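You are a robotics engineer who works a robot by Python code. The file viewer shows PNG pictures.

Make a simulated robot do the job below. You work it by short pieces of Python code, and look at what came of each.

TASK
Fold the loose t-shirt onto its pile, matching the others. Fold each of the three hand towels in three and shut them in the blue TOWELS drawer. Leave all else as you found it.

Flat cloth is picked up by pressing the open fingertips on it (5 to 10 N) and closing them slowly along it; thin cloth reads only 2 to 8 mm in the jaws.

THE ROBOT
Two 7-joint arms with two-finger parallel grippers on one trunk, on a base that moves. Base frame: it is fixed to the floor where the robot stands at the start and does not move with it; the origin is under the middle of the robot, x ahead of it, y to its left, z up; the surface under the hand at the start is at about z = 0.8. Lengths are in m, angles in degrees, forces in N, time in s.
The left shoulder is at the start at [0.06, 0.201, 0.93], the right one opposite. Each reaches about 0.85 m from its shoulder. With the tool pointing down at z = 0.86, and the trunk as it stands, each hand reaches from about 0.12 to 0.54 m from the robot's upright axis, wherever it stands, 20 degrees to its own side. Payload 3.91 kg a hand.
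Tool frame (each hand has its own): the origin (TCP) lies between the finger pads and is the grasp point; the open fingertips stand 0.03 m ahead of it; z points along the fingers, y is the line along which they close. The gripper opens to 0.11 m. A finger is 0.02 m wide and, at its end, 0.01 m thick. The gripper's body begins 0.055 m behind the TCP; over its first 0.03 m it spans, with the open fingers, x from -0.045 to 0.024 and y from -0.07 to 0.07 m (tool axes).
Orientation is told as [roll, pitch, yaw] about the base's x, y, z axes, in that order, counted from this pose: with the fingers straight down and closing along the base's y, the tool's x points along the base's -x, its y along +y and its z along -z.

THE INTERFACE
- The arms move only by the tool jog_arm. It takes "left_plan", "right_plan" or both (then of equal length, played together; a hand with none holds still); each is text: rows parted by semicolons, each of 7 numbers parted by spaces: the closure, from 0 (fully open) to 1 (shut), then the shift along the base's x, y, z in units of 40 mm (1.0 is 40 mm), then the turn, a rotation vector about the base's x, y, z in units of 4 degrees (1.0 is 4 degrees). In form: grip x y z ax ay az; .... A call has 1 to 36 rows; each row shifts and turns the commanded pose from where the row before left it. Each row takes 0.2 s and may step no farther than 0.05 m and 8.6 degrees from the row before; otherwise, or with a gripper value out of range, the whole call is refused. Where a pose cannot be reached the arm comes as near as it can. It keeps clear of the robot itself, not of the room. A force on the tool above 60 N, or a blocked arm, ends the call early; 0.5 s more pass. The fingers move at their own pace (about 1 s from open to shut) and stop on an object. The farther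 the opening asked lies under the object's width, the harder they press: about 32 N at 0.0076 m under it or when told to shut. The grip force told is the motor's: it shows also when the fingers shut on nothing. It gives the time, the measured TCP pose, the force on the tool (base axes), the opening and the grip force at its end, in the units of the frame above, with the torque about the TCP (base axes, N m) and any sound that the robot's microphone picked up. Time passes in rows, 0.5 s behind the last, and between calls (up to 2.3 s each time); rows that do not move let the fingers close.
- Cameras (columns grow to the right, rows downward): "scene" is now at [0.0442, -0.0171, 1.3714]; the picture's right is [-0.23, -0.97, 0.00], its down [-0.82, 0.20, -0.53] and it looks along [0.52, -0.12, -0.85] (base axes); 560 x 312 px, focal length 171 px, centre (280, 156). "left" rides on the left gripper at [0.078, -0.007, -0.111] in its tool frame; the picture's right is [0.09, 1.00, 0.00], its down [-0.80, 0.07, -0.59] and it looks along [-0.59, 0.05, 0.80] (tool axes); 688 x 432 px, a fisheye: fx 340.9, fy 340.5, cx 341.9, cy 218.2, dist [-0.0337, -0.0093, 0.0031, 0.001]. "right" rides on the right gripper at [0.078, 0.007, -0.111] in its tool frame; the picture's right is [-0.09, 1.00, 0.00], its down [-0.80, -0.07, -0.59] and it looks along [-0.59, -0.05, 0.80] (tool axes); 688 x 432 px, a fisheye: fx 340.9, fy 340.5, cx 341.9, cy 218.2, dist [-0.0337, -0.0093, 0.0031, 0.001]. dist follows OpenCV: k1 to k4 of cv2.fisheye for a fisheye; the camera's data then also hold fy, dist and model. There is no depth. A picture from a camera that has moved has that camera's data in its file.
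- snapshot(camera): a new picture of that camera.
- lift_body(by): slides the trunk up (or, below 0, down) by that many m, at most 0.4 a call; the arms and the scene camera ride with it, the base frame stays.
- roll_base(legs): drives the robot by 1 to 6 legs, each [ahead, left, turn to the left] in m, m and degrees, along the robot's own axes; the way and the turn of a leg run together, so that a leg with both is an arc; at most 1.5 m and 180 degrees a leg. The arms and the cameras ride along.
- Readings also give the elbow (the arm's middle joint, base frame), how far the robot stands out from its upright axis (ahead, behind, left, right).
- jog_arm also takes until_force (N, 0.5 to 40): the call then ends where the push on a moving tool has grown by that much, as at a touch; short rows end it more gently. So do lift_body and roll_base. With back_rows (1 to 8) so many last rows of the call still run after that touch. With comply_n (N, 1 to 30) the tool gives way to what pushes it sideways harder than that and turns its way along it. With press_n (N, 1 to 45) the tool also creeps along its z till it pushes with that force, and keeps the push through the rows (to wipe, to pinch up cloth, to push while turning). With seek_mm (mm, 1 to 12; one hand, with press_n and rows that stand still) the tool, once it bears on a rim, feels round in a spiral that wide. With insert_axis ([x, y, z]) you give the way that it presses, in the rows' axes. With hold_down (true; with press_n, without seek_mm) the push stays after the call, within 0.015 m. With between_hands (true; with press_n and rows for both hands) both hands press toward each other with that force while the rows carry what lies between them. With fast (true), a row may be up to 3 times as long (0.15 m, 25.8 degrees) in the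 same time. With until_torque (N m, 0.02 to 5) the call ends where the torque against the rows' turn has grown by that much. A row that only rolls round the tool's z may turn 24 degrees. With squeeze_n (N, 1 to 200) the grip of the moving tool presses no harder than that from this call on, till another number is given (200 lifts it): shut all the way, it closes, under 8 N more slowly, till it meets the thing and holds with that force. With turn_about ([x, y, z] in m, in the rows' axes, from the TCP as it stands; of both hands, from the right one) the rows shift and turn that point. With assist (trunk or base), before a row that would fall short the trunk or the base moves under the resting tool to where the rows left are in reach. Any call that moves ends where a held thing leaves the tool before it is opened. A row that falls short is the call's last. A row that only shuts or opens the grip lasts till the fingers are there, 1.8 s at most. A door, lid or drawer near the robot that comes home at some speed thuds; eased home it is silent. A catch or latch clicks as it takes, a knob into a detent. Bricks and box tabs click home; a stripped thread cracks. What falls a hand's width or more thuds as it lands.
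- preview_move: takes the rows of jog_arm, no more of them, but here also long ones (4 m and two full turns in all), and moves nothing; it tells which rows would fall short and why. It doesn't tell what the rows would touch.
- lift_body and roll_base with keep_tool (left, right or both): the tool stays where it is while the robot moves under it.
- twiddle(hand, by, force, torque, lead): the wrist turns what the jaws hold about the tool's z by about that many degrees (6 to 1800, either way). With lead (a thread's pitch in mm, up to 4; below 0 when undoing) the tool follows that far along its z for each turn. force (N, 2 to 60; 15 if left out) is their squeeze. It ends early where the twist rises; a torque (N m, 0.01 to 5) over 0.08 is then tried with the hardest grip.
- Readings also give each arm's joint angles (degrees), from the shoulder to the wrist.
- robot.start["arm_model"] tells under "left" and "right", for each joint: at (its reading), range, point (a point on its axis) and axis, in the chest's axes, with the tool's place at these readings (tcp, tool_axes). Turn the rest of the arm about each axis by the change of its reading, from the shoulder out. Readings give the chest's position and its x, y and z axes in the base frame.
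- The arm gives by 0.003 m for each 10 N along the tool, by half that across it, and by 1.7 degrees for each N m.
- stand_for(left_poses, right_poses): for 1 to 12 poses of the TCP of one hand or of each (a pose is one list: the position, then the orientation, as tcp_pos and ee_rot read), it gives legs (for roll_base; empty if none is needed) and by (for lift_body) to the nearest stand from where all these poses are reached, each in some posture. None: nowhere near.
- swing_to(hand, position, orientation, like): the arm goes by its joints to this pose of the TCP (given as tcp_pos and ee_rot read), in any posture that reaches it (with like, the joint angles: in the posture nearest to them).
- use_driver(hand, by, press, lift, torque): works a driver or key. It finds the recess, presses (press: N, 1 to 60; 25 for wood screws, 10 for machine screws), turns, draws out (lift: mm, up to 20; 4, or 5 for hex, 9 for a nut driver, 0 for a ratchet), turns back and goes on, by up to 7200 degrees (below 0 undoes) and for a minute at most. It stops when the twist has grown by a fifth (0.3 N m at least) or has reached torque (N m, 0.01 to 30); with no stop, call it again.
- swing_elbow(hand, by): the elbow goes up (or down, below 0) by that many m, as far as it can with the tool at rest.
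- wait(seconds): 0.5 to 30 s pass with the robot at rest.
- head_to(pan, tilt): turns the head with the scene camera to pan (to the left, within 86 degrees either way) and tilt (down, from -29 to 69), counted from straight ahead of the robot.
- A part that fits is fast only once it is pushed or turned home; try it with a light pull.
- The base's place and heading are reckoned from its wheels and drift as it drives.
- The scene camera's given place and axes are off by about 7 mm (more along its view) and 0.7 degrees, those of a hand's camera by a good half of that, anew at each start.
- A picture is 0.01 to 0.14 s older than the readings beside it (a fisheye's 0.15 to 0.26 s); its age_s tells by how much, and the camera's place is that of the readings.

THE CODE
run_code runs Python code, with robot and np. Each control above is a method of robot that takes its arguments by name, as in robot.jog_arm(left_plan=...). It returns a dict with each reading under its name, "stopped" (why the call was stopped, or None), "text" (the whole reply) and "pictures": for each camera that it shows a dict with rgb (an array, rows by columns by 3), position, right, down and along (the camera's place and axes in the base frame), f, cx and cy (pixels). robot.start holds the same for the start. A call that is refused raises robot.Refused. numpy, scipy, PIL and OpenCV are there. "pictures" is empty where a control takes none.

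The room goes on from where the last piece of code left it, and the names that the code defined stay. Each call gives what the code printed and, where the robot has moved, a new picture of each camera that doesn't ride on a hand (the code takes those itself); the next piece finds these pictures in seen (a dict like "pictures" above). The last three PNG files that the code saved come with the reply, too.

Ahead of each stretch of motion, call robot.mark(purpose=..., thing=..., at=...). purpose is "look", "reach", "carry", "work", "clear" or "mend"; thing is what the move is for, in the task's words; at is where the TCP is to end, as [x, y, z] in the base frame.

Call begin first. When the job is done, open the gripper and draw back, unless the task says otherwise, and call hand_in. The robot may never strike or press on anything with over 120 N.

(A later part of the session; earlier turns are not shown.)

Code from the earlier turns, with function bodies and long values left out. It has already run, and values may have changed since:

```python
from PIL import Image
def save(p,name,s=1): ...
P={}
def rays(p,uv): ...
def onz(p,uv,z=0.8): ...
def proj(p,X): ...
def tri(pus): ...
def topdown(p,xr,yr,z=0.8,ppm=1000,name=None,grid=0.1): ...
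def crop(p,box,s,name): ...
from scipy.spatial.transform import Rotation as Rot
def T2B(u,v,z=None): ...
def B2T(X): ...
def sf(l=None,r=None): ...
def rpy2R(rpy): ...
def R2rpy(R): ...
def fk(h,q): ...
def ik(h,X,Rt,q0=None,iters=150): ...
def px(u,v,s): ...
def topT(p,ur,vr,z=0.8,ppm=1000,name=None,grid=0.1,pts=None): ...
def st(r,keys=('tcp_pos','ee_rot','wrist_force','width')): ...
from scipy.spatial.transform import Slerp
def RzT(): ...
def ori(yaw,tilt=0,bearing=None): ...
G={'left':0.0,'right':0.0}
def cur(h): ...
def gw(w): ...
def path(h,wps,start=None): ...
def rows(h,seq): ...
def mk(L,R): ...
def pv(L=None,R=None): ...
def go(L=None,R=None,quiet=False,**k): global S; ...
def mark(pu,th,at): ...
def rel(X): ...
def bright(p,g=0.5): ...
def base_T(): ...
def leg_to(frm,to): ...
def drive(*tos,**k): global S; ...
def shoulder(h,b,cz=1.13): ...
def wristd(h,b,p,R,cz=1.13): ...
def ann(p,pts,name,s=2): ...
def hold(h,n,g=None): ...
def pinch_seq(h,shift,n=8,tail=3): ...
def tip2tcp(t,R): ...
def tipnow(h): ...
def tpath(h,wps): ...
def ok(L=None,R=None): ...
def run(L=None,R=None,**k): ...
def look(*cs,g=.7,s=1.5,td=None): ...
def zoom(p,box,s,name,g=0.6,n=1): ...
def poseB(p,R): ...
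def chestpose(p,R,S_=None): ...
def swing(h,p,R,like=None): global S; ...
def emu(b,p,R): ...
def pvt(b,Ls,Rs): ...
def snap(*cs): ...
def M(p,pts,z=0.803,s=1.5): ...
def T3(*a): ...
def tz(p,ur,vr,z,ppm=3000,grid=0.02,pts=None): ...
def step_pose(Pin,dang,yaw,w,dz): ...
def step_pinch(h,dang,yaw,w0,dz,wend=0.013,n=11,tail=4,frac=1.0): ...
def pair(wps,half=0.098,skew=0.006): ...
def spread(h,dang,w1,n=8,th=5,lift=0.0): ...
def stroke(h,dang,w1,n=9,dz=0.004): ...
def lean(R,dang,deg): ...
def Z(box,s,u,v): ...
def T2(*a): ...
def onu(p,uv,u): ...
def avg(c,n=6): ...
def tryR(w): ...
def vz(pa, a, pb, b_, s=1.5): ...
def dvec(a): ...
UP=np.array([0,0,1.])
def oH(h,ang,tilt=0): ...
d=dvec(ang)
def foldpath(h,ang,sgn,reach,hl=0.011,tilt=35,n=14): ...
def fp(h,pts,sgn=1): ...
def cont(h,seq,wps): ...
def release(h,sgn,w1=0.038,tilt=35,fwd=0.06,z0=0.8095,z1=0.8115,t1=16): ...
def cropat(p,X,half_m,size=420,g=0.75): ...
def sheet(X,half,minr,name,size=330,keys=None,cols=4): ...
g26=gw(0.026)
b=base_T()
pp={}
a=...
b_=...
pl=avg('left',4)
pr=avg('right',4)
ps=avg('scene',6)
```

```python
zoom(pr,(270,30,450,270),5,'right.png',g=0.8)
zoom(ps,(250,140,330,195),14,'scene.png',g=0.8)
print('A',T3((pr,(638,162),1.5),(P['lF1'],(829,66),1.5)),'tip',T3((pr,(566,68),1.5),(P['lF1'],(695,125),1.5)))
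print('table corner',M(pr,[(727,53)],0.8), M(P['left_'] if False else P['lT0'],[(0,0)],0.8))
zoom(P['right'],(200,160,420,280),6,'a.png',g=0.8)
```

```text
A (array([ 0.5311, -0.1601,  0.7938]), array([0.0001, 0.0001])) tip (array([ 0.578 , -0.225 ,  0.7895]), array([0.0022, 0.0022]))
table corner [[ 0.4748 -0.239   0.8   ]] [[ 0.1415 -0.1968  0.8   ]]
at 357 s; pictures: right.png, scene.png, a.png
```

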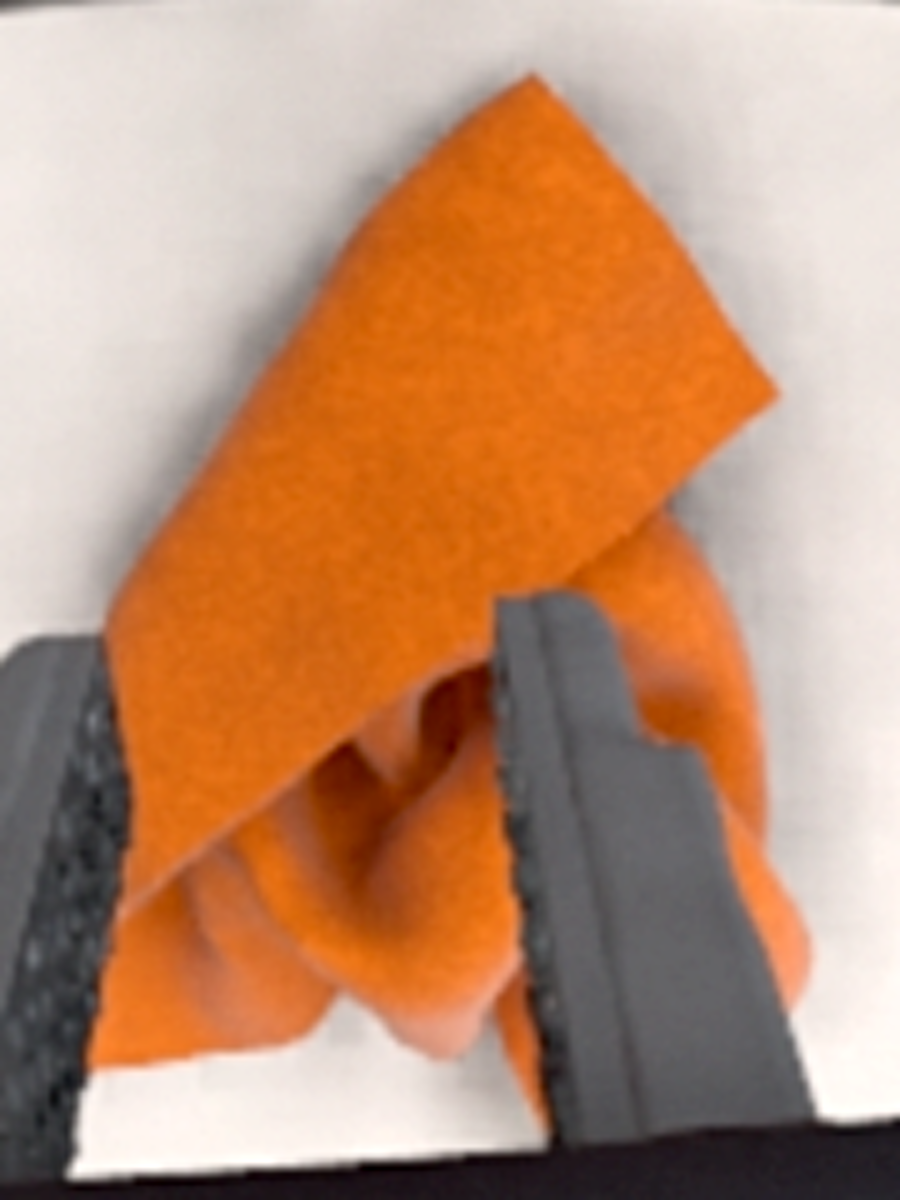

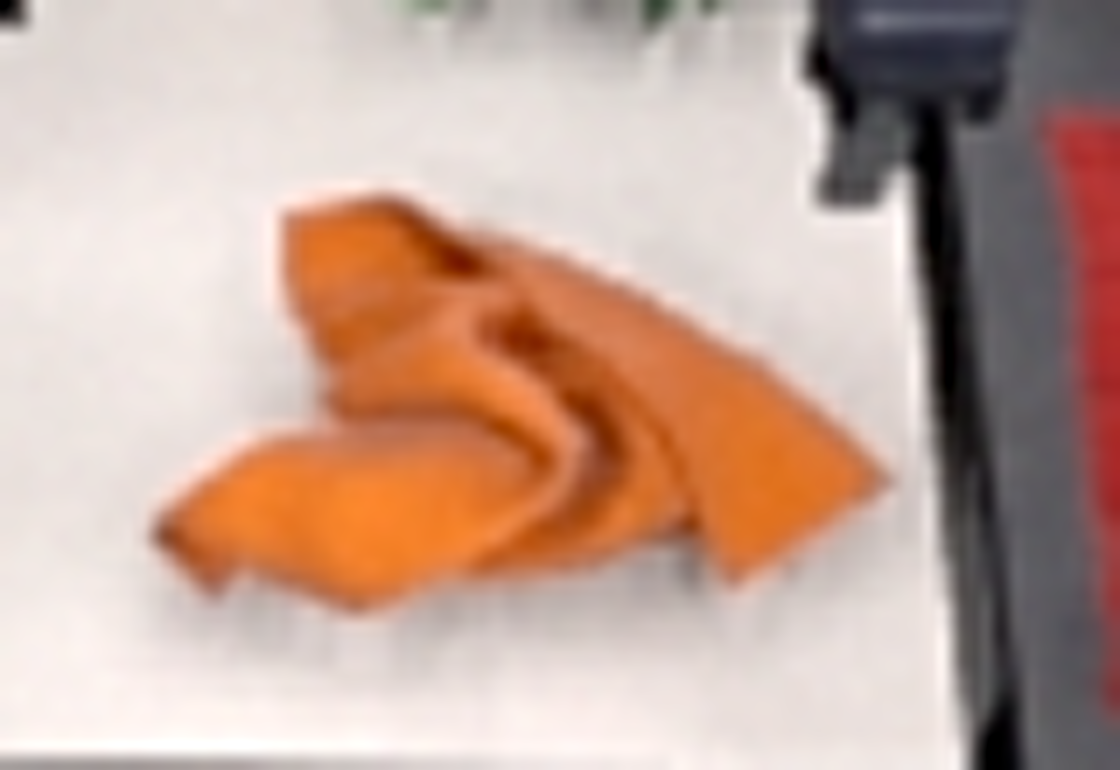

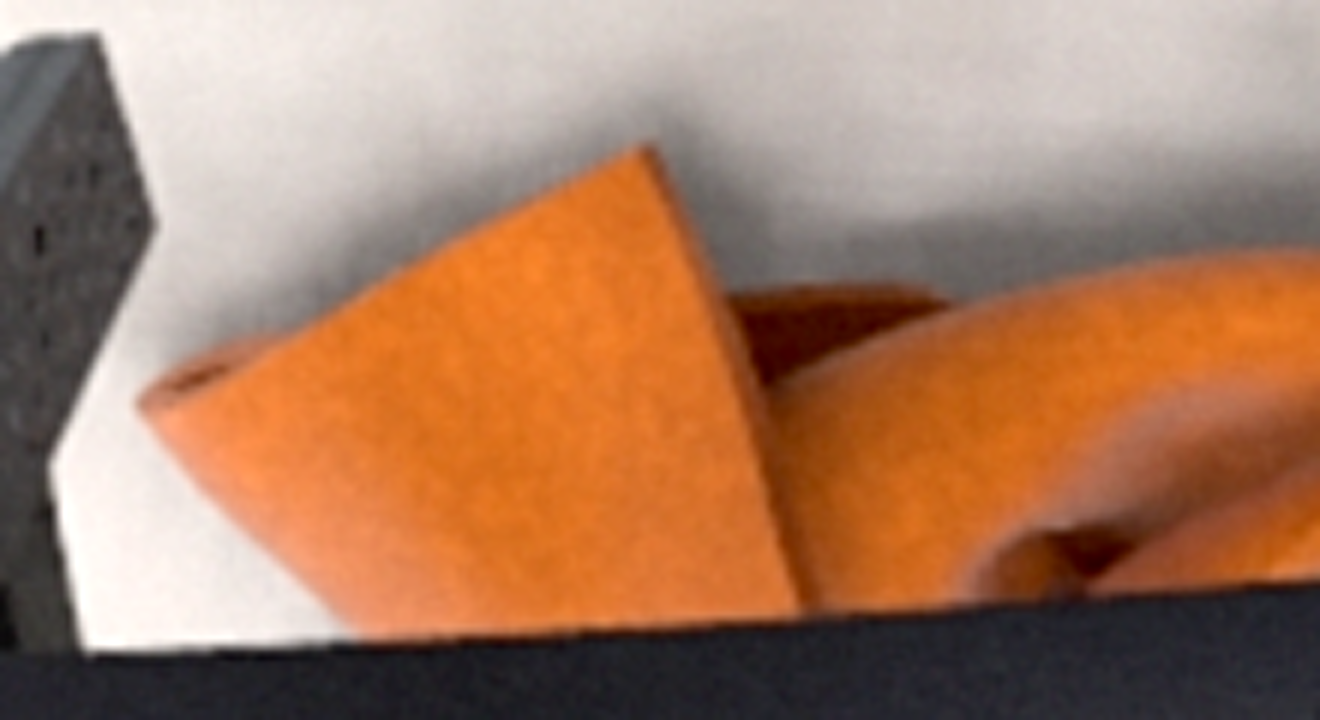

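```python
A=M(pr,[(638,162)],0.803)[0]; e1=M(pr,[(600,112)],0.808)[0]; e2=M(pr,[(600,198)],0.812)[0]; print(A,e1,e2)
bis=np.degrees(np.mean([np.arctan2(*(e-A)[[1,0]]) for e in (e1,e2)])); print(bis)
tg=np.array([A[0],A[1],0.80])+dvec(bis)*0.018
mark('reach','orange hand towel',tg+UP*0.031)
run(None,tpath('right',[(8,tg+UP*0.022,ori(bis+90),gw(0.038))]))
pr,=look('right')
```

```text
[ 0.5332 -0.1631  0.803 ] [ 0.5586 -0.1977  0.808 ] [ 0.5592 -0.142   0.812 ]
-7.276311976414332
t 358.9 stopped None base [0.1323, -0.0883, -11.7] T [ 0.147  -0.0608] chest z 1.129
  left T [0.6074 0.0909 1.    ] rpyT [  0.    0.  -88.6] F [0.4, 0.9, -0.2] w 0.0346 gf 0.2 q [6.6, 35.3, 22.4, 103.1, -40.2, 55.9, -49.0]
  right T [ 0.5512 -0.1657  0.8522] rpyT [ 0.1  0.  82.6] F [0.2, 0.0, 0.5] w 0.0376 gf 0.1 q [-25.3, 55.0, -16.9, 112.5, -16.7, 19.8, -52.2]
  >> ["right joints allow a turn about the tool's z of: [300.0, -160.0]"]
at 359 s; pictures: scene, right.png
```

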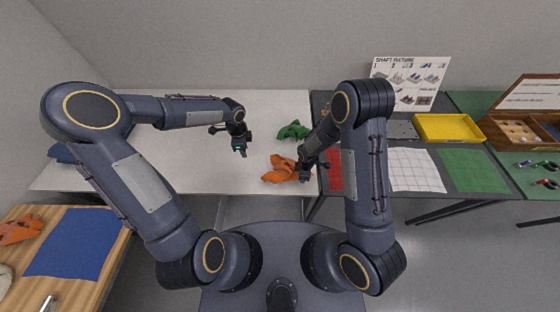

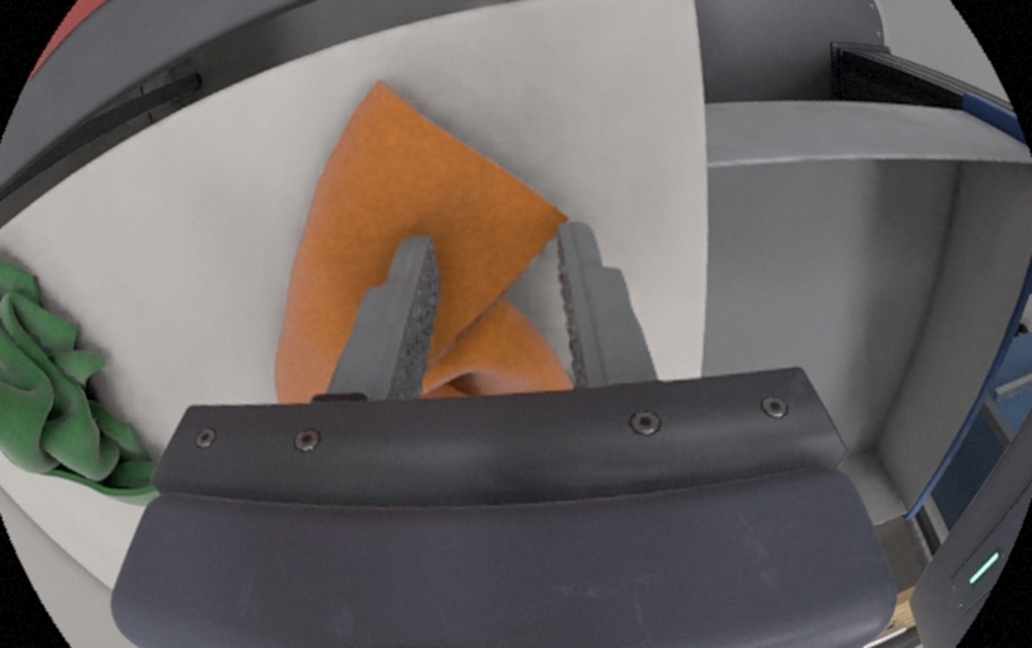

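```python
r0=P['rO0']
print('A',T3((r0,(638,162),1.5),(pr,(568,218),1.5)))
print('tip',T3((r0,(566,68),1.5),(pr,(380,81),1.5)))
print('cross',T3((r0,(604,199),1.5),(pr,(503,298),1.5)))
```

```text
A (array([ 0.527 , -0.1545,  0.7779]), array([0.0003, 0.0003]))
tip (array([ 0.5773, -0.226 ,  0.7994]), array([0.0013, 0.0013]))
cross (array([ 0.556 , -0.1393,  0.8057]), array([0.0007, 0.0007]))
at 359 s; pictures: none, as the robot has not moved
```

```python
A=M(pr,[(568,218)],0.802)[0]; print(A)
db=dvec(bis); tg=np.array([A[0],A[1],0.80])+db*0.019
run(None,tpath('right',[(3,tg+UP*0.008,None,None)]),quiet=True)
go(None,hold('right',6),press_n=8)
pr,=look('right')
```

```text
[ 0.5274 -0.1653  0.802 ]
t 361.3 stopped None base [0.1323, -0.0883, -11.7] T [ 0.147  -0.0608] chest z 1.129
  left T [0.6074 0.091  0.9999] rpyT [  0.    0.  -88.6] F [0.0, 1.0, -0.2] w 0.0346 gf 0.1 q [6.6, 35.3, 22.4, 103.0, -40.2, 55.9, -49.0]
  right T [ 0.5477 -0.1664  0.8407] rpyT [-0.4 -0.1 82.6] F [1.6, 0.2, 8.2] w 0.0378 gf 0.5 q [-25.4, 56.8, -17.5, 113.1, -17.0, 16.8, -51.7]
  >> ["right joints allow a turn about the tool's z of: [300.0, -160.0]"]
at 361 s; pictures: scene, right.png
```

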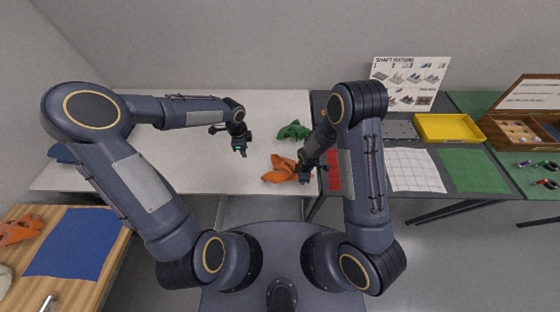

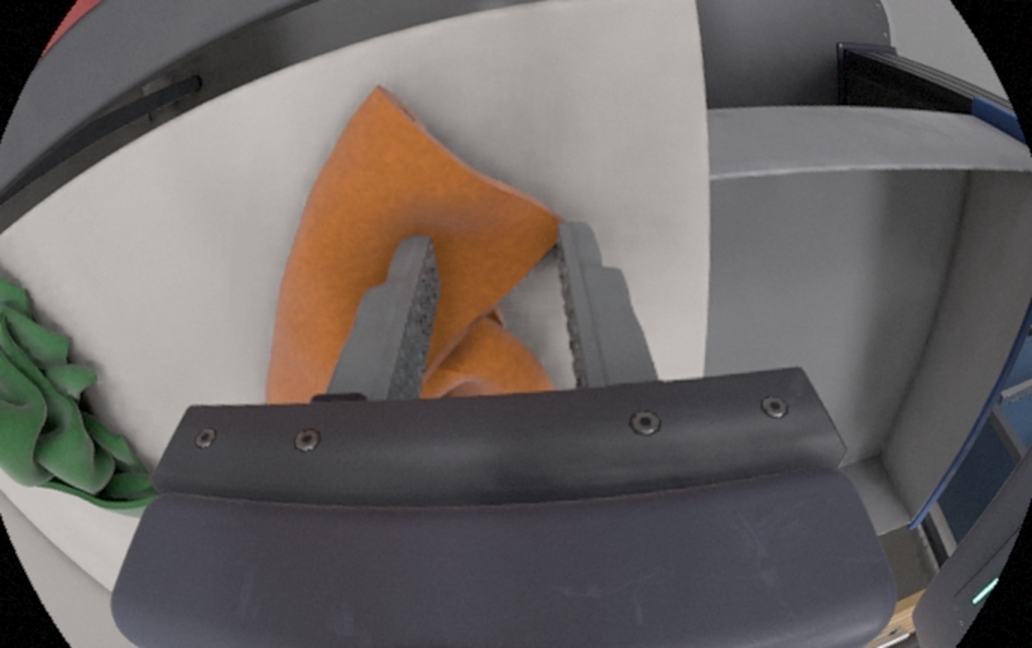

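```python
t0=tipnow('right'); Pin=t0+db*0.019-db*0.001; w0=0.043; dz=0.009
t,R=step_pose(Pin,bis,bis+90,w0,dz)
run(None,tpath('right',[(1,t0+UP*0.002,None,gw(w0)),(4,t+UP*0.0005,R,gw(w0)),(5,t,R,gw(w0))]))
go(None,hold('right',3),press_n=8)
go(None,step_pinch('right',bis,bis+90,w0,dz,wend=0.008,n=10,tail=3,frac=0.65))
pr,=look('right')
```

```text
t 362.5 stopped None base [0.1323, -0.0883, -11.7] T [ 0.147  -0.0608] chest z 1.1291
  left T [0.6073 0.0913 1.    ] rpyT [  0.    0.  -88.6] F [-0.2, 0.9, -0.2] w 0.0346 gf 0.1 q [6.6, 35.3, 22.4, 103.0, -40.2, 56.0, -49.0]
  right T [ 0.5384 -0.1654  0.8358] rpyT [-11.    0.1  82.8] F [1.6, 0.1, 6.3] w 0.043 gf 0.7 q [-37.7, 61.1, -27.9, 121.1, -16.1, -1.0, -45.3]
  >> ["right joints allow a turn about the tool's z of: [330.0, -200.0]"]
t 363.3 stopped None base [0.1323, -0.0883, -11.7] T [ 0.147  -0.0608] chest z 1.129
  left T [0.6075 0.0912 0.9999] rpyT [  0.    0.  -88.6] F [-0.2, 0.9, -0.3] w 0.0346 gf 0.1 q [6.6, 35.3, 22.4, 103.0, -40.2, 55.9, -49.0]
  right T [ 0.5384 -0.1655  0.8356] rpyT [-10.9   0.1  82.8] F [1.7, 0.7, 7.7] w 0.0428 gf 0.5 q [-37.7, 61.1, -27.8, 121.1, -16.1, -1.0, -45.3]
  >> ["right joints allow a turn about the tool's z of: [330.0, -200.0]"]
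t 367.0 stopped None base [0.1323, -0.0883, -11.7] T [ 0.147  -0.0608] chest z 1.129
  left T [0.6075 0.0912 1.    ] rpyT [  0.    0.  -88.6] F [0.0, 1.0, 0.0] w 0.0346 gf 0.1 q [6.6, 35.3, 22.4, 103.0, -40.2, 56.0, -49.0]
  right T [ 0.5397 -0.1663  0.8357] rpyT [-17.4   0.2  82.8] F [0.4, -0.4, 4.6] w 0.0038 gf 31.7 q [-44.6, 65.2, -33.3, 124.3, -12.6, -10.4, -43.3]
  >> ["right joints allow a turn about the tool's z of: [360.0, -200.0]"]
at 367 s; pictures: scene, right.png
```

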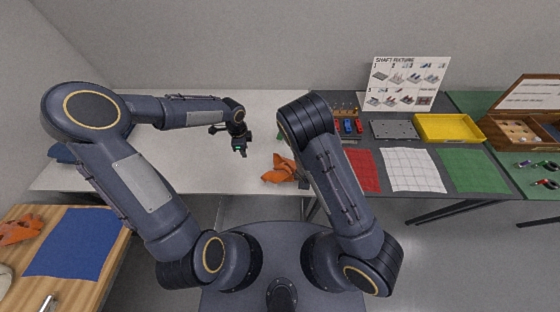

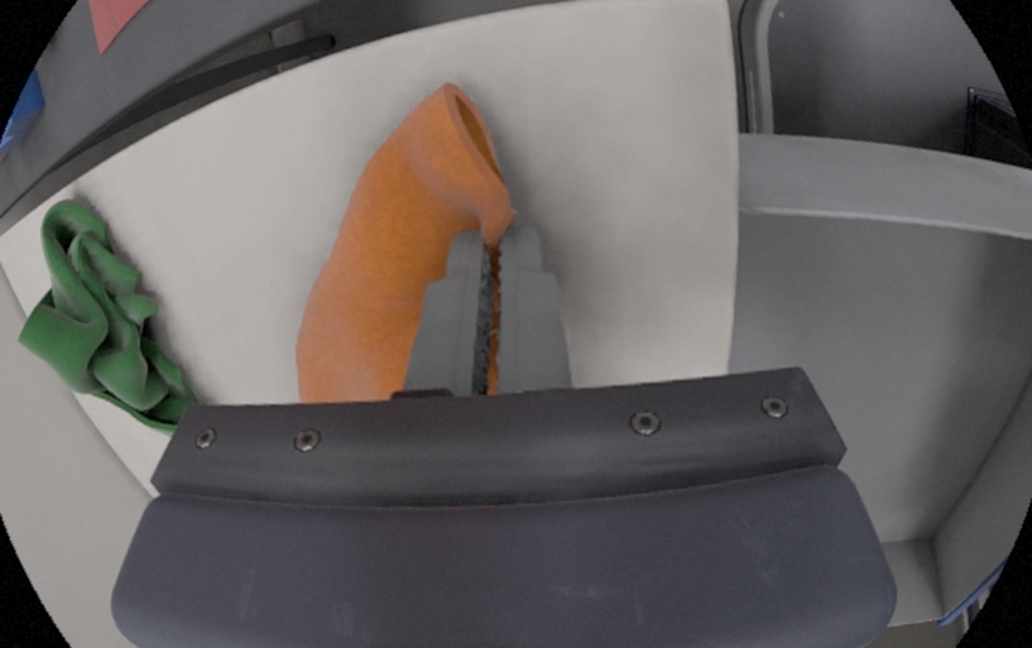

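```python
t0=tipnow('right')
for tilt,u,z in ((0,0.62,1.25),(25,0.64,1.30),(45,0.66,1.32),(60,0.68,1.34)):
    Rr=tpath('right',[(2,t0+UP*0.02,None,1.0),(8,(0.575,-0.14,0.98),ori(85,tilt*0.3,0),1.0),(20,(u,-0.12,z),ori(90,tilt,0),1.0)])
    print(tilt,robot.preview_move(**mk(None,Rr))['text'][:300])
```

```text
0 every row is in reach
25 every row is in reach
45 every row is in reach
60 every row is in reach
at 367 s; pictures: scene
```

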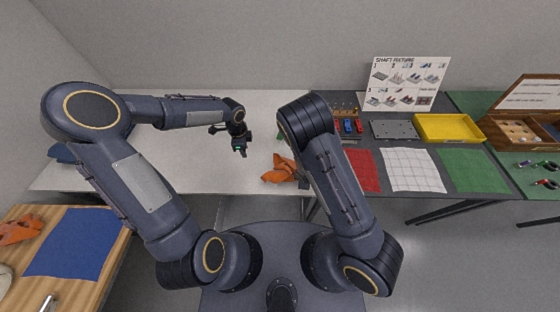

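```python
Rr=tpath('right',[(2,t0+UP*0.02,None,1.0),(8,(0.575,-0.13,0.98),ori(85,5,0),1.0),(20,(0.63,-0.09,1.30),ori(90,25,0),1.0)])
Ll=tpath('left',[(10,(0.60,0.17,0.99),ori(-90,15,-90),None),(20,(0.60,0.18,1.02),ori(-90,55,-90),gw(0.05))])
mark('work','orange hand towel',Rr[-1][0])
run(Ll,Rr)
pl,pr,ps=look('left','right','scene')
```

```text
t 372.2 stopped None base [0.1323, -0.0883, -11.7] T [ 0.147  -0.0608] chest z 1.1295
  left T [0.6005 0.2044 1.0372] rpyT [ -0.5 -55.1 -89.6] F [-0.8, -0.9, -1.7] w 0.0497 gf 0.1 q [58.1, 40.3, 44.0, 91.9, 6.7, 68.9, -111.4]
  right T [ 0.6173 -0.0908  1.3262] rpyT [-24.6  -0.2  90. ] F [-0.1, 0.1, 0.1] w 0.0036 gf 31.9 q [-56.5, 22.1, -20.9, 71.3, -22.4, 79.3, -54.7]
  >> ["left joints allow a turn about the tool's z of: [110.0, -310.0]", "right joints allow a turn about the tool's z of: [270.0, -120.0]"]
at 372 s; pictures: scene, left.png, right.png, scene.png
```

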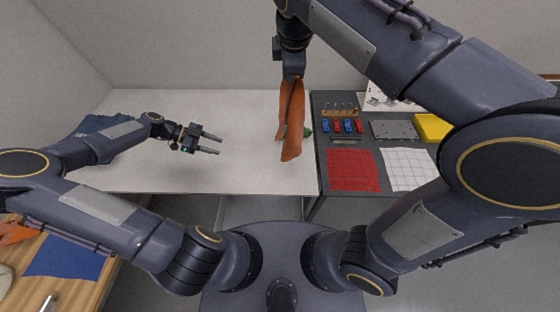

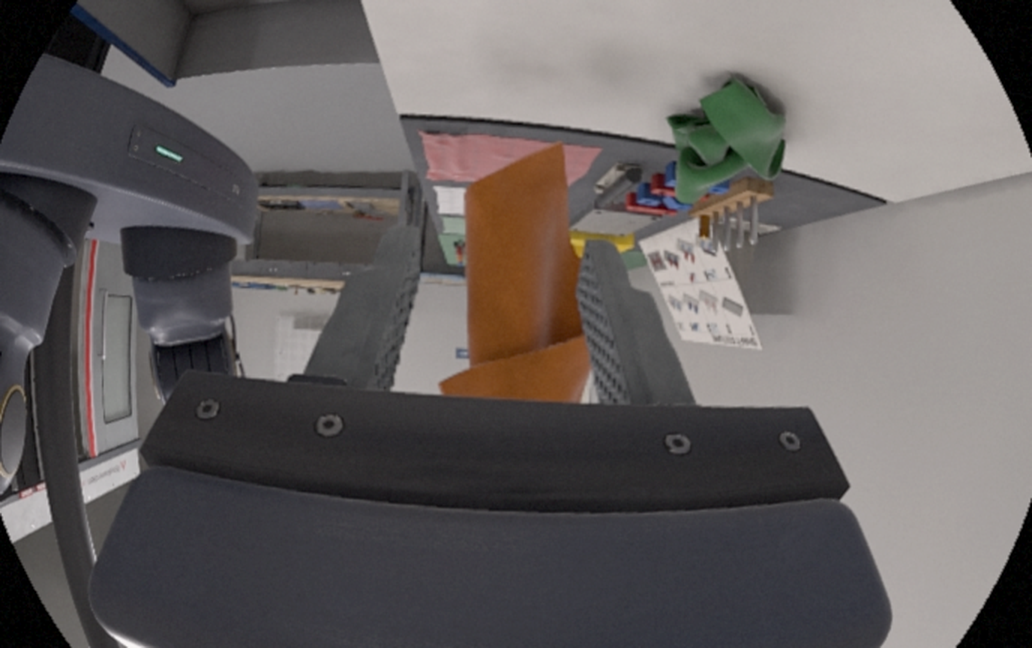

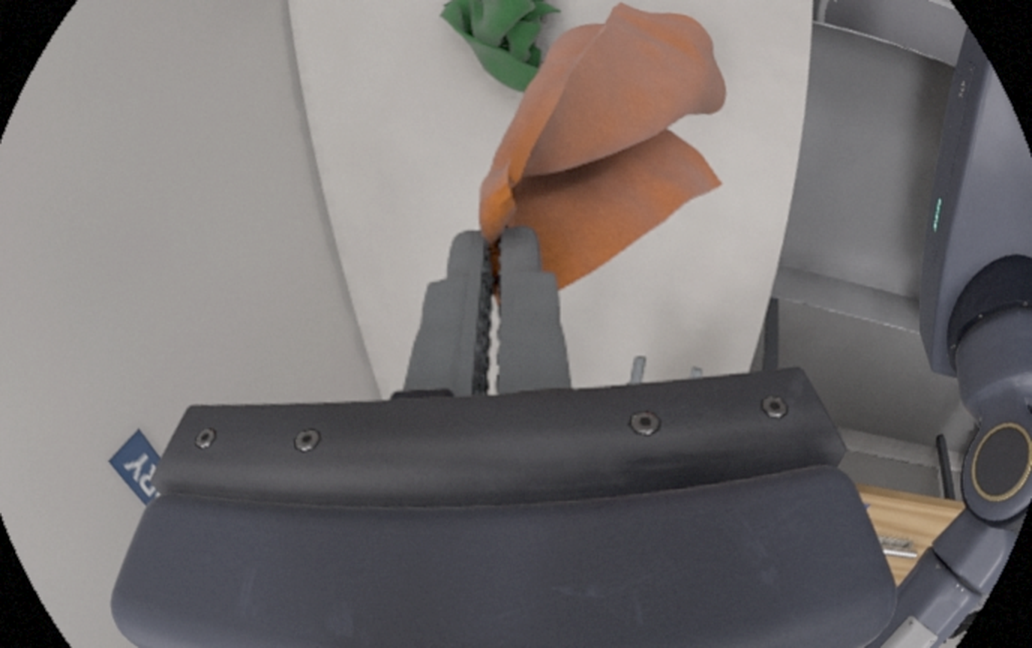

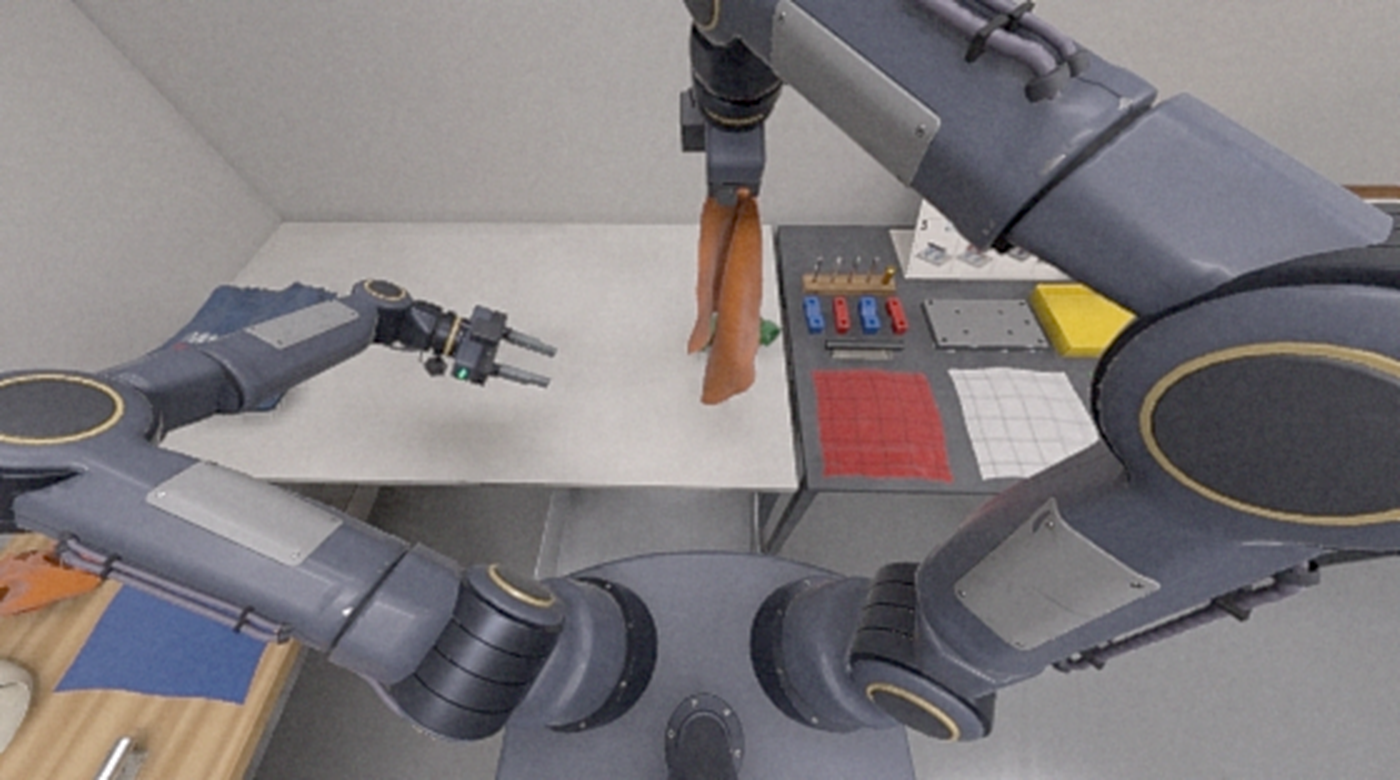

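```python
pl=avg('left',3); pr=avg('right',3); ps=avg('scene',6)
print('tip',tipnow('right'))
B_,res=T3((pl,(440,385),1.5),(pr,(721,183),1.5)); print('B',B_,res,np.linalg.norm(B_-tipnow('right')))
print('B scene',T3((pl,(440,385),1.5),(ps,(688,352),2.5)))
zoom(pl,(270,80,420,280),5,'left.png',g=0.7); zoom(pr,(300,0,500,210),5,'right.png',g=0.8); zoom(ps,(260,60,330,175),9,'scene.png',g=0.8)
for nm,q in (('low',(562,143)),('l2',(467,187)),('r',(572,235))):
    dr=B2T(rays(pl,px(*q,1.5))[0]); o=B2T(pl['position']); print(nm,[np.round(o+dr*(v-o[1])/dr[1],3) for v in (-0.06,-0.11,-0.16)])
```

```text
tip [ 0.6298 -0.0907  1.2989]
B [ 0.5685 -0.0494  1.0947] [0.0026 0.0026] 0.21719588671011553
B scene (array([ 0.5632, -0.0442,  1.0916]), array([0.0039, 0.0039]))
low [array([ 0.648, -0.06 ,  0.892]), array([ 0.654, -0.11 ,  0.874]), array([ 0.66 , -0.16 ,  0.856])]
l2 [array([ 0.574, -0.06 ,  0.937]), array([ 0.571, -0.11 ,  0.925]), array([ 0.568, -0.16 ,  0.912])]
r [array([ 0.66 , -0.06 ,  0.969]), array([ 0.668, -0.11 ,  0.961]), array([ 0.676, -0.16 ,  0.952])]
at 375 s; pictures: left.png, right.png, scene.png
```

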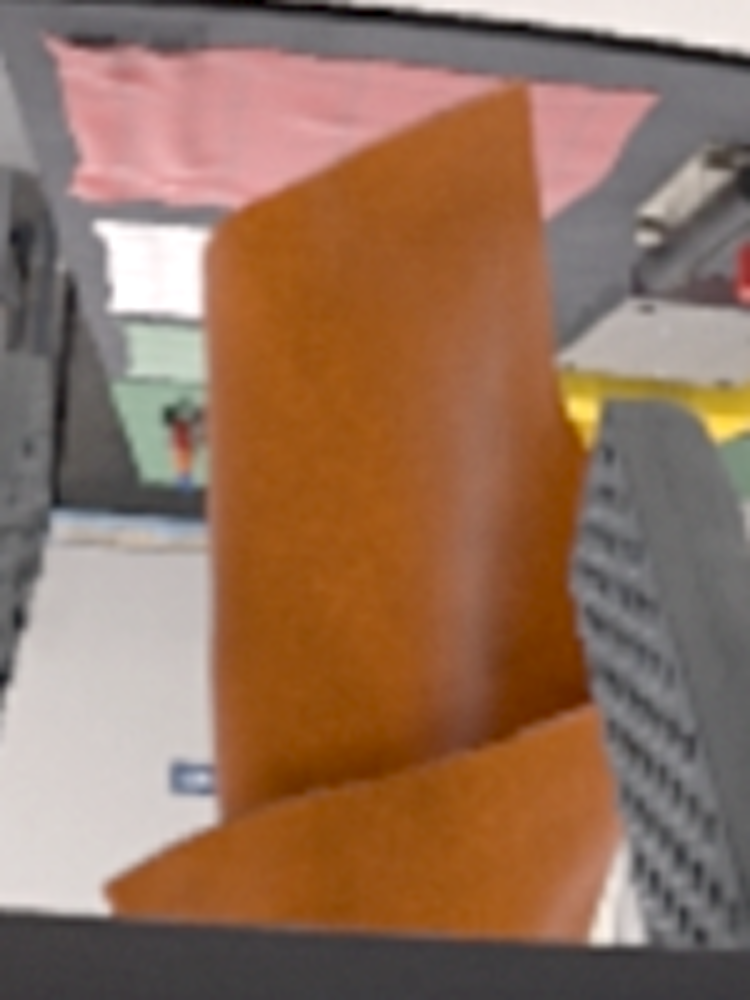

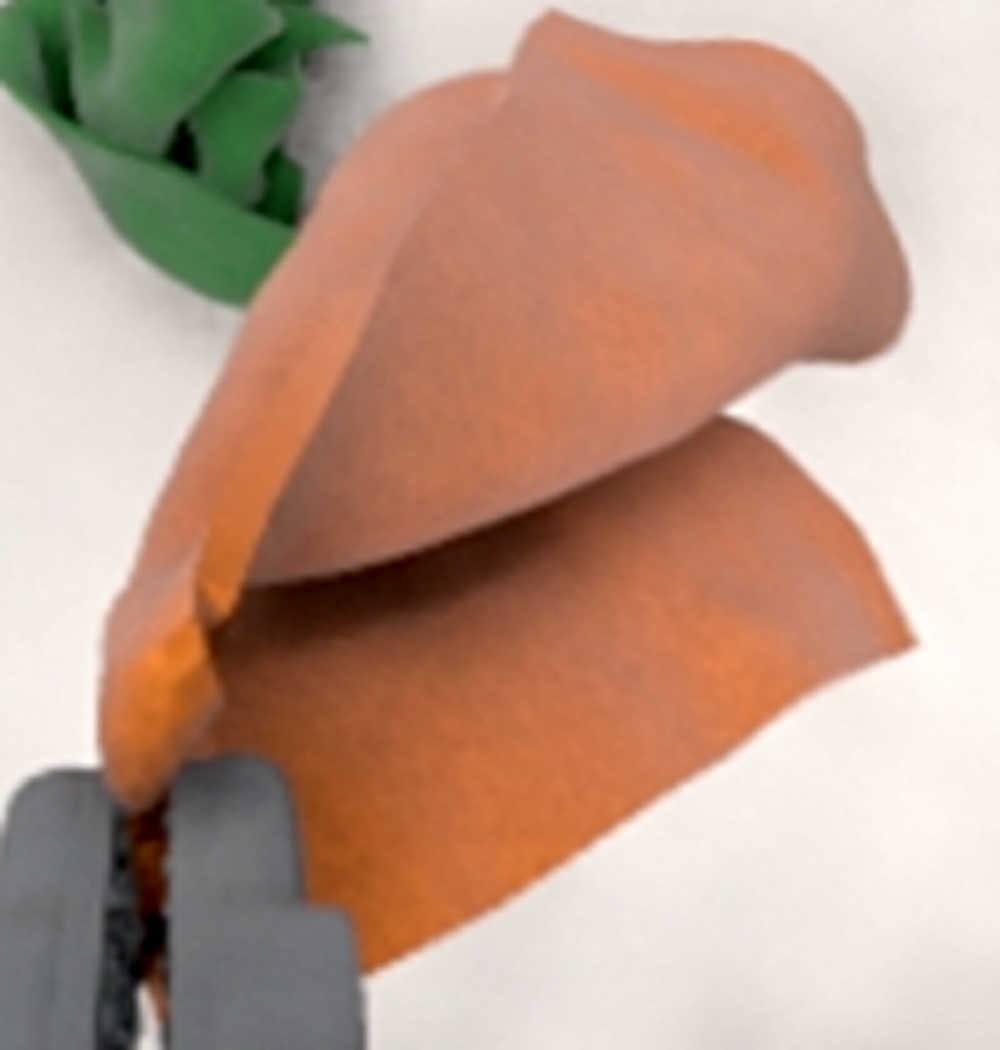

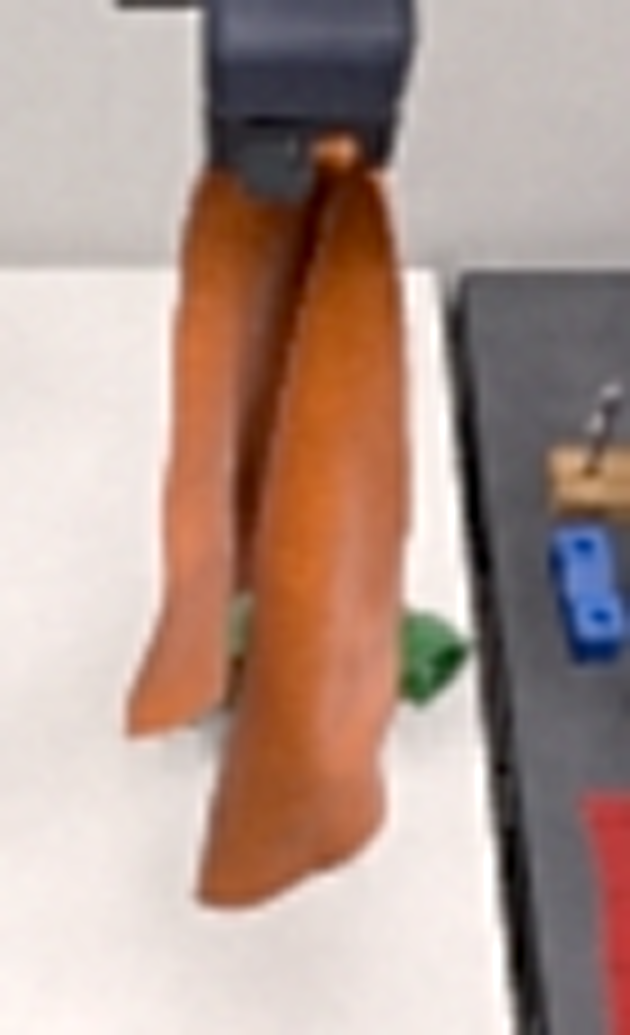

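```python
def edge3d(pa,ptsa,pb,curveb,s=1.5):
    """points in picture a matched to a polyline in picture b by ray distance"""
    cb=np.array(curveb,float); t=np.linspace(0,len(cb)-1,300); C=np.c_[np.interp(t,np.arange(len(cb)),cb[:,0]),np.interp(t,np.arange(len(cb)),cb[:,1])]
    out=[]
    for q in ptsa:
        best=min((( T3((pa,q,s),(pb,c,s))) for c in C[::3]),key=lambda o:o[1].sum()); out.append(best)
    return out
for o in edge3d(pl,[(440,385),(455,374),(470,367),(500,360),(540,349)],pr,[(721,183),(705,158),(690,145),(675,133),(665,130)]): print(o)
sh=np.array([0.07,0,0.02]); Bn=np.array([0.567,-0.048,1.094])+sh
for bear,tilt in ((-35,80),(-45,80),(-45,70),(-55,80)):
    Rg=ori(bear,tilt)
    Ll=tpath('left',[(12,Bn-0.05*Rg[:,2],Rg,gw(0.05)),(16,Bn+0.025*Rg[:,2],Rg,None)])
    Rr=tpath('right',[(8,tipnow('right')+sh,None,None)])
    print(bear,tilt,robot.preview_move(**mk(Ll,Rr))['text'][:300])
```

```text
(array([ 0.5685, -0.0494,  1.0947]), array([0.0026, 0.0026]))
(array([ 0.5765, -0.053 ,  1.0857]), array([0.0001, 0.0001]))
(array([ 0.5876, -0.0638,  1.0805]), array([0., 0.]))
(array([ 0.6114, -0.0759,  1.0742]), array([0., 0.]))
(array([ 0.6293, -0.0704,  1.0599]), array([0.0136, 0.0136]))
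-35 80 every row is in reach
-45 80 every row is in reach
-45 70 every row is in reach
-55 80 every row is in reach
at 376 s; pictures: scene
```

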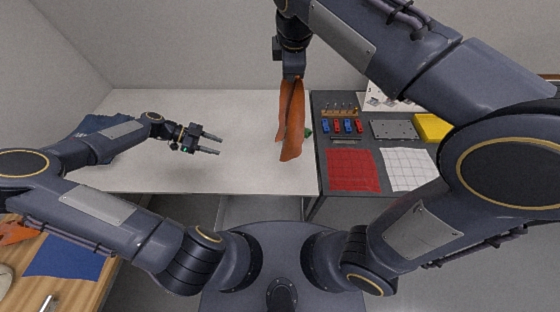

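```python
Rg=ori(-35,80)
Ll=tpath('left',[(14,Bn-0.035*Rg[:,2]+UP*0.006,Rg,gw(0.042))])
Rr=tpath('right',[(9,tipnow('right')+sh,None,None)])
mark('reach','orange hand towel',Bn)
run(Ll,Rr)
pl=avg('left',2); pr=avg('right',2)
save(bright(pl,.7),'left.png',1.5); save(bright(pr,.7),'right.png',1.5)
```

```text
t 379.5 stopped None base [0.1323, -0.0883, -11.7] T [ 0.147  -0.0608] chest z 1.1287
  left T [ 0.5845 -0.012   1.1317] rpyT [  1.8 -79.9 -36.6] F [-0.3, -1.0, -2.3] w 0.0436 gf 0.1 q [52.1, 73.9, 89.7, 142.0, 26.4, -56.9, -106.0]
  right T [ 0.6869 -0.091   1.3464] rpyT [-24.6  -0.3  90. ] F [0.2, 0.2, 0.5] w 0.0036 gf 31.8 q [-47.2, 33.5, -19.7, 50.7, -17.9, 85.2, -63.5]
  >> ["left joints allow a turn about the tool's z of: [150.0, -320.0]", "right joints allow a turn about the tool's z of: [260.0, -110.0]"]
at 380 s; pictures: scene, left.png, right.png
```

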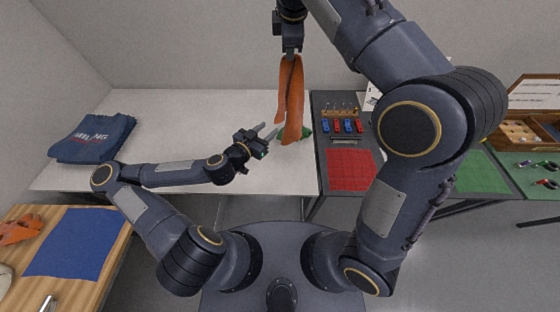

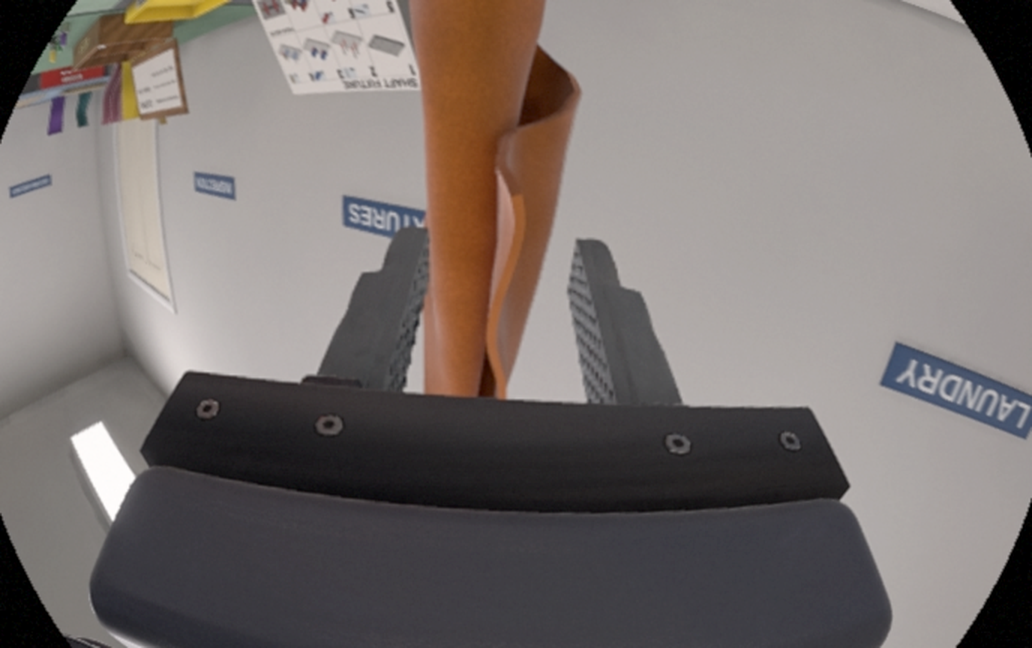

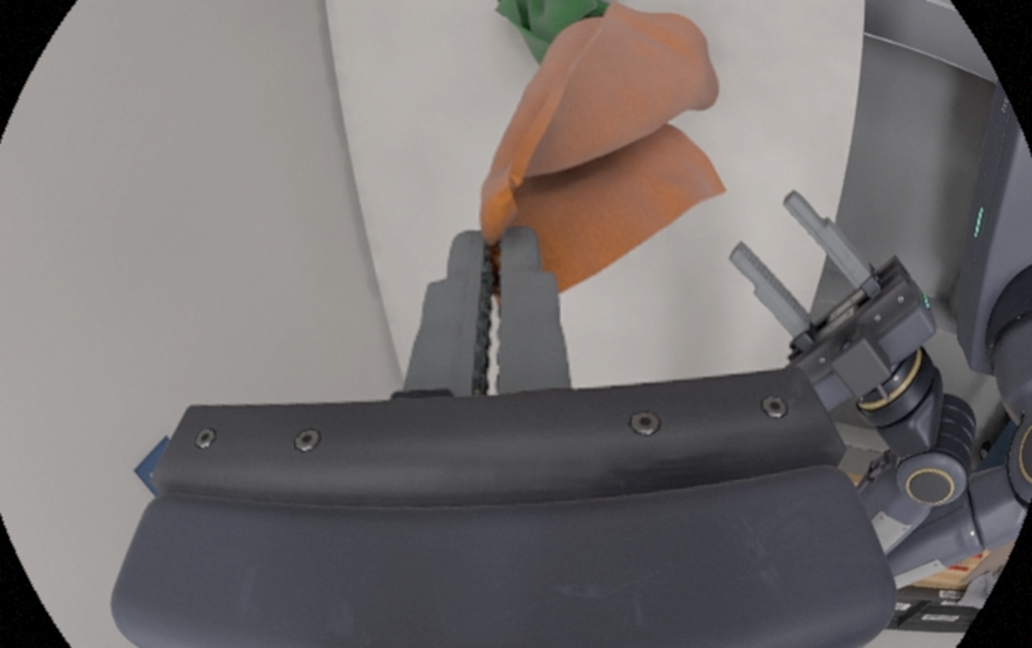

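```python
B_,res=T3((pl,(519,196),1.5),(pr,(725,190),1.5)); print(B_,res,tipnow('left'))
tg=B_+0.030*Rg[:,2]+UP*0.010
Ll=tpath('left',[(5,tg,Rg,None),(6,tg,None,gw(0.03)),(9,tg,None,1.0),(12,tg,None,1.0)])
run(Ll,None)
pl,pr=look('left','right')
print(np.linalg.norm(tipnow('left')-tipnow('right')))
```

```text
[ 0.6376 -0.0426  1.1108] [0.0009 0.0009] [ 0.6087 -0.0289  1.1264]
t 386.4 stopped None base [0.1323, -0.0883, -11.7] T [ 0.147  -0.0608] chest z 1.1281
  left T [ 0.6379 -0.0423  1.121 ] rpyT [ -1.4 -79.7 -33.6] F [-0.2, -0.5, -2.8] w 0.0029 gf 31.6 q [44.6, 78.2, 84.7, 131.1, 23.0, -54.0, -108.0]
  right T [ 0.6868 -0.0911  1.3464] rpyT [-24.6  -0.3  90. ] F [0.0, 0.1, 0.1] w 0.0036 gf 32.5 q [-47.2, 33.5, -19.7, 50.5, -17.9, 85.3, -63.5]
  >> ["left joints allow a turn about the tool's z of: [230.0, -320.0]"]
0.20927123319409874
at 386 s; pictures: scene, left.png, right.png
```

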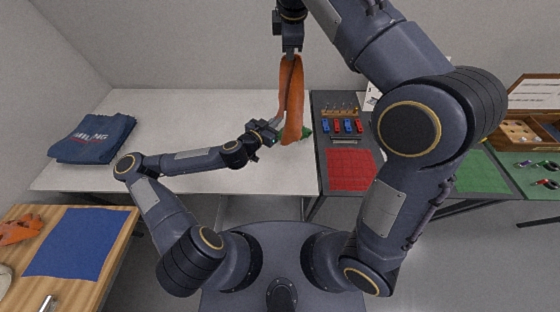

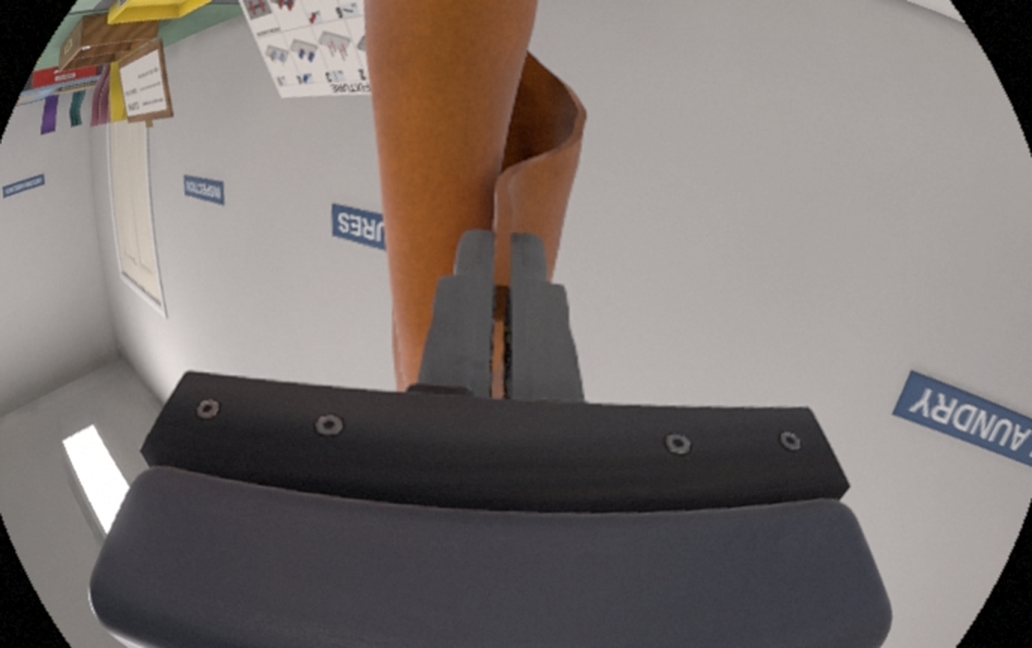

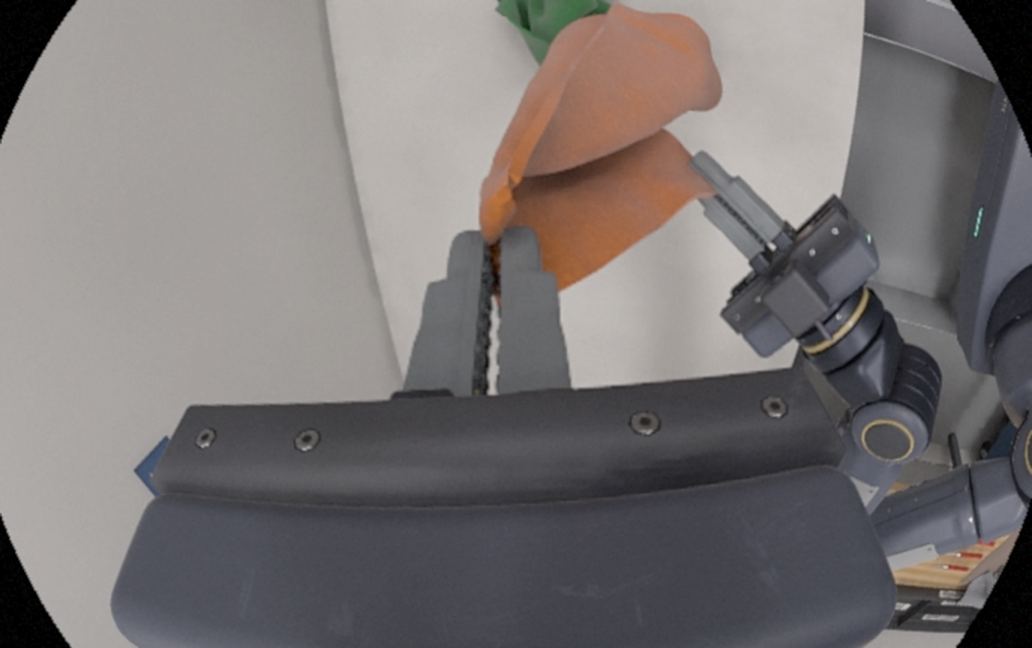

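```python
def spread2(trF,dirF,distF,RlF,RrF,n=20):
    tl,tr=tipnow('left'),tipnow('right'); d0=tl-tr; L0=np.linalg.norm(d0); d0/=L0; d1=np.array(dirF,float)
    om=np.arccos(np.clip(d0@d1,-1,1)); s=np.arange(1,n+1)/n; s=0.5*(s+(3*s**2-2*s**3))
    Rl=Slerp([0,1],Rot.from_matrix([cur('left')[1],RlF]))(s).as_matrix(); Rr=Slerp([0,1],Rot.from_matrix([cur('right')[1],RrF]))(s).as_matrix()
    L=[];R=[]
    for k,a in enumerate(s):
        dd=(np.sin((1-a)*om)*d0+np.sin(a*om)*d1)/np.sin(om); r=tr+(np.array(trF)-tr)*a
        dist=L0+(distF-L0)*a-0.008*np.sin(np.pi*a)
        L.append((tip2tcp(r+dd*dist,Rl[k]),Rl[k],G['left'])); R.append((tip2tcp(r,Rr[k]),Rr[k],G['right']))
    return L,R
Ll,Rr=spread2((0.68,-0.135,1.27),(0,1,0),0.203,ori(-90,25,0),ori(90,25,0))
pv(Ll,Rr)
mark('work','orange hand towel',Ll[-1][0])
run(Ll,Rr)
pl,pr,ps=look('left','right','scene')
```

```text
PREVIEW every row is in reach
t 392.3 stopped None base [0.1323, -0.0883, -11.7] T [ 0.147  -0.0608] chest z 1.1292
  left T [0.6675 0.0681 1.2965] rpyT [ 25.   -0.3 -90. ] F [-0.5, -0.1, -0.7] w 0.0029 gf 32.0 q [-22.1, 17.4, 6.5, 75.2, -31.4, 74.7, -60.9]
  right T [ 0.6678 -0.1353  1.2971] rpyT [-24.9   0.2  90. ] F [0.2, 0.6, 0.5] w 0.0036 gf 32.2 q [-47.1, 24.0, -20.9, 71.2, -21.0, 73.2, -62.2]
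  >> ["left joints allow a turn about the tool's z of: [110.0, -240.0]", "right joints allow a turn about the tool's z of: [280.0, -120.0]"]
at 393 s; pictures: scene, left.png, right.png, scene.png
```

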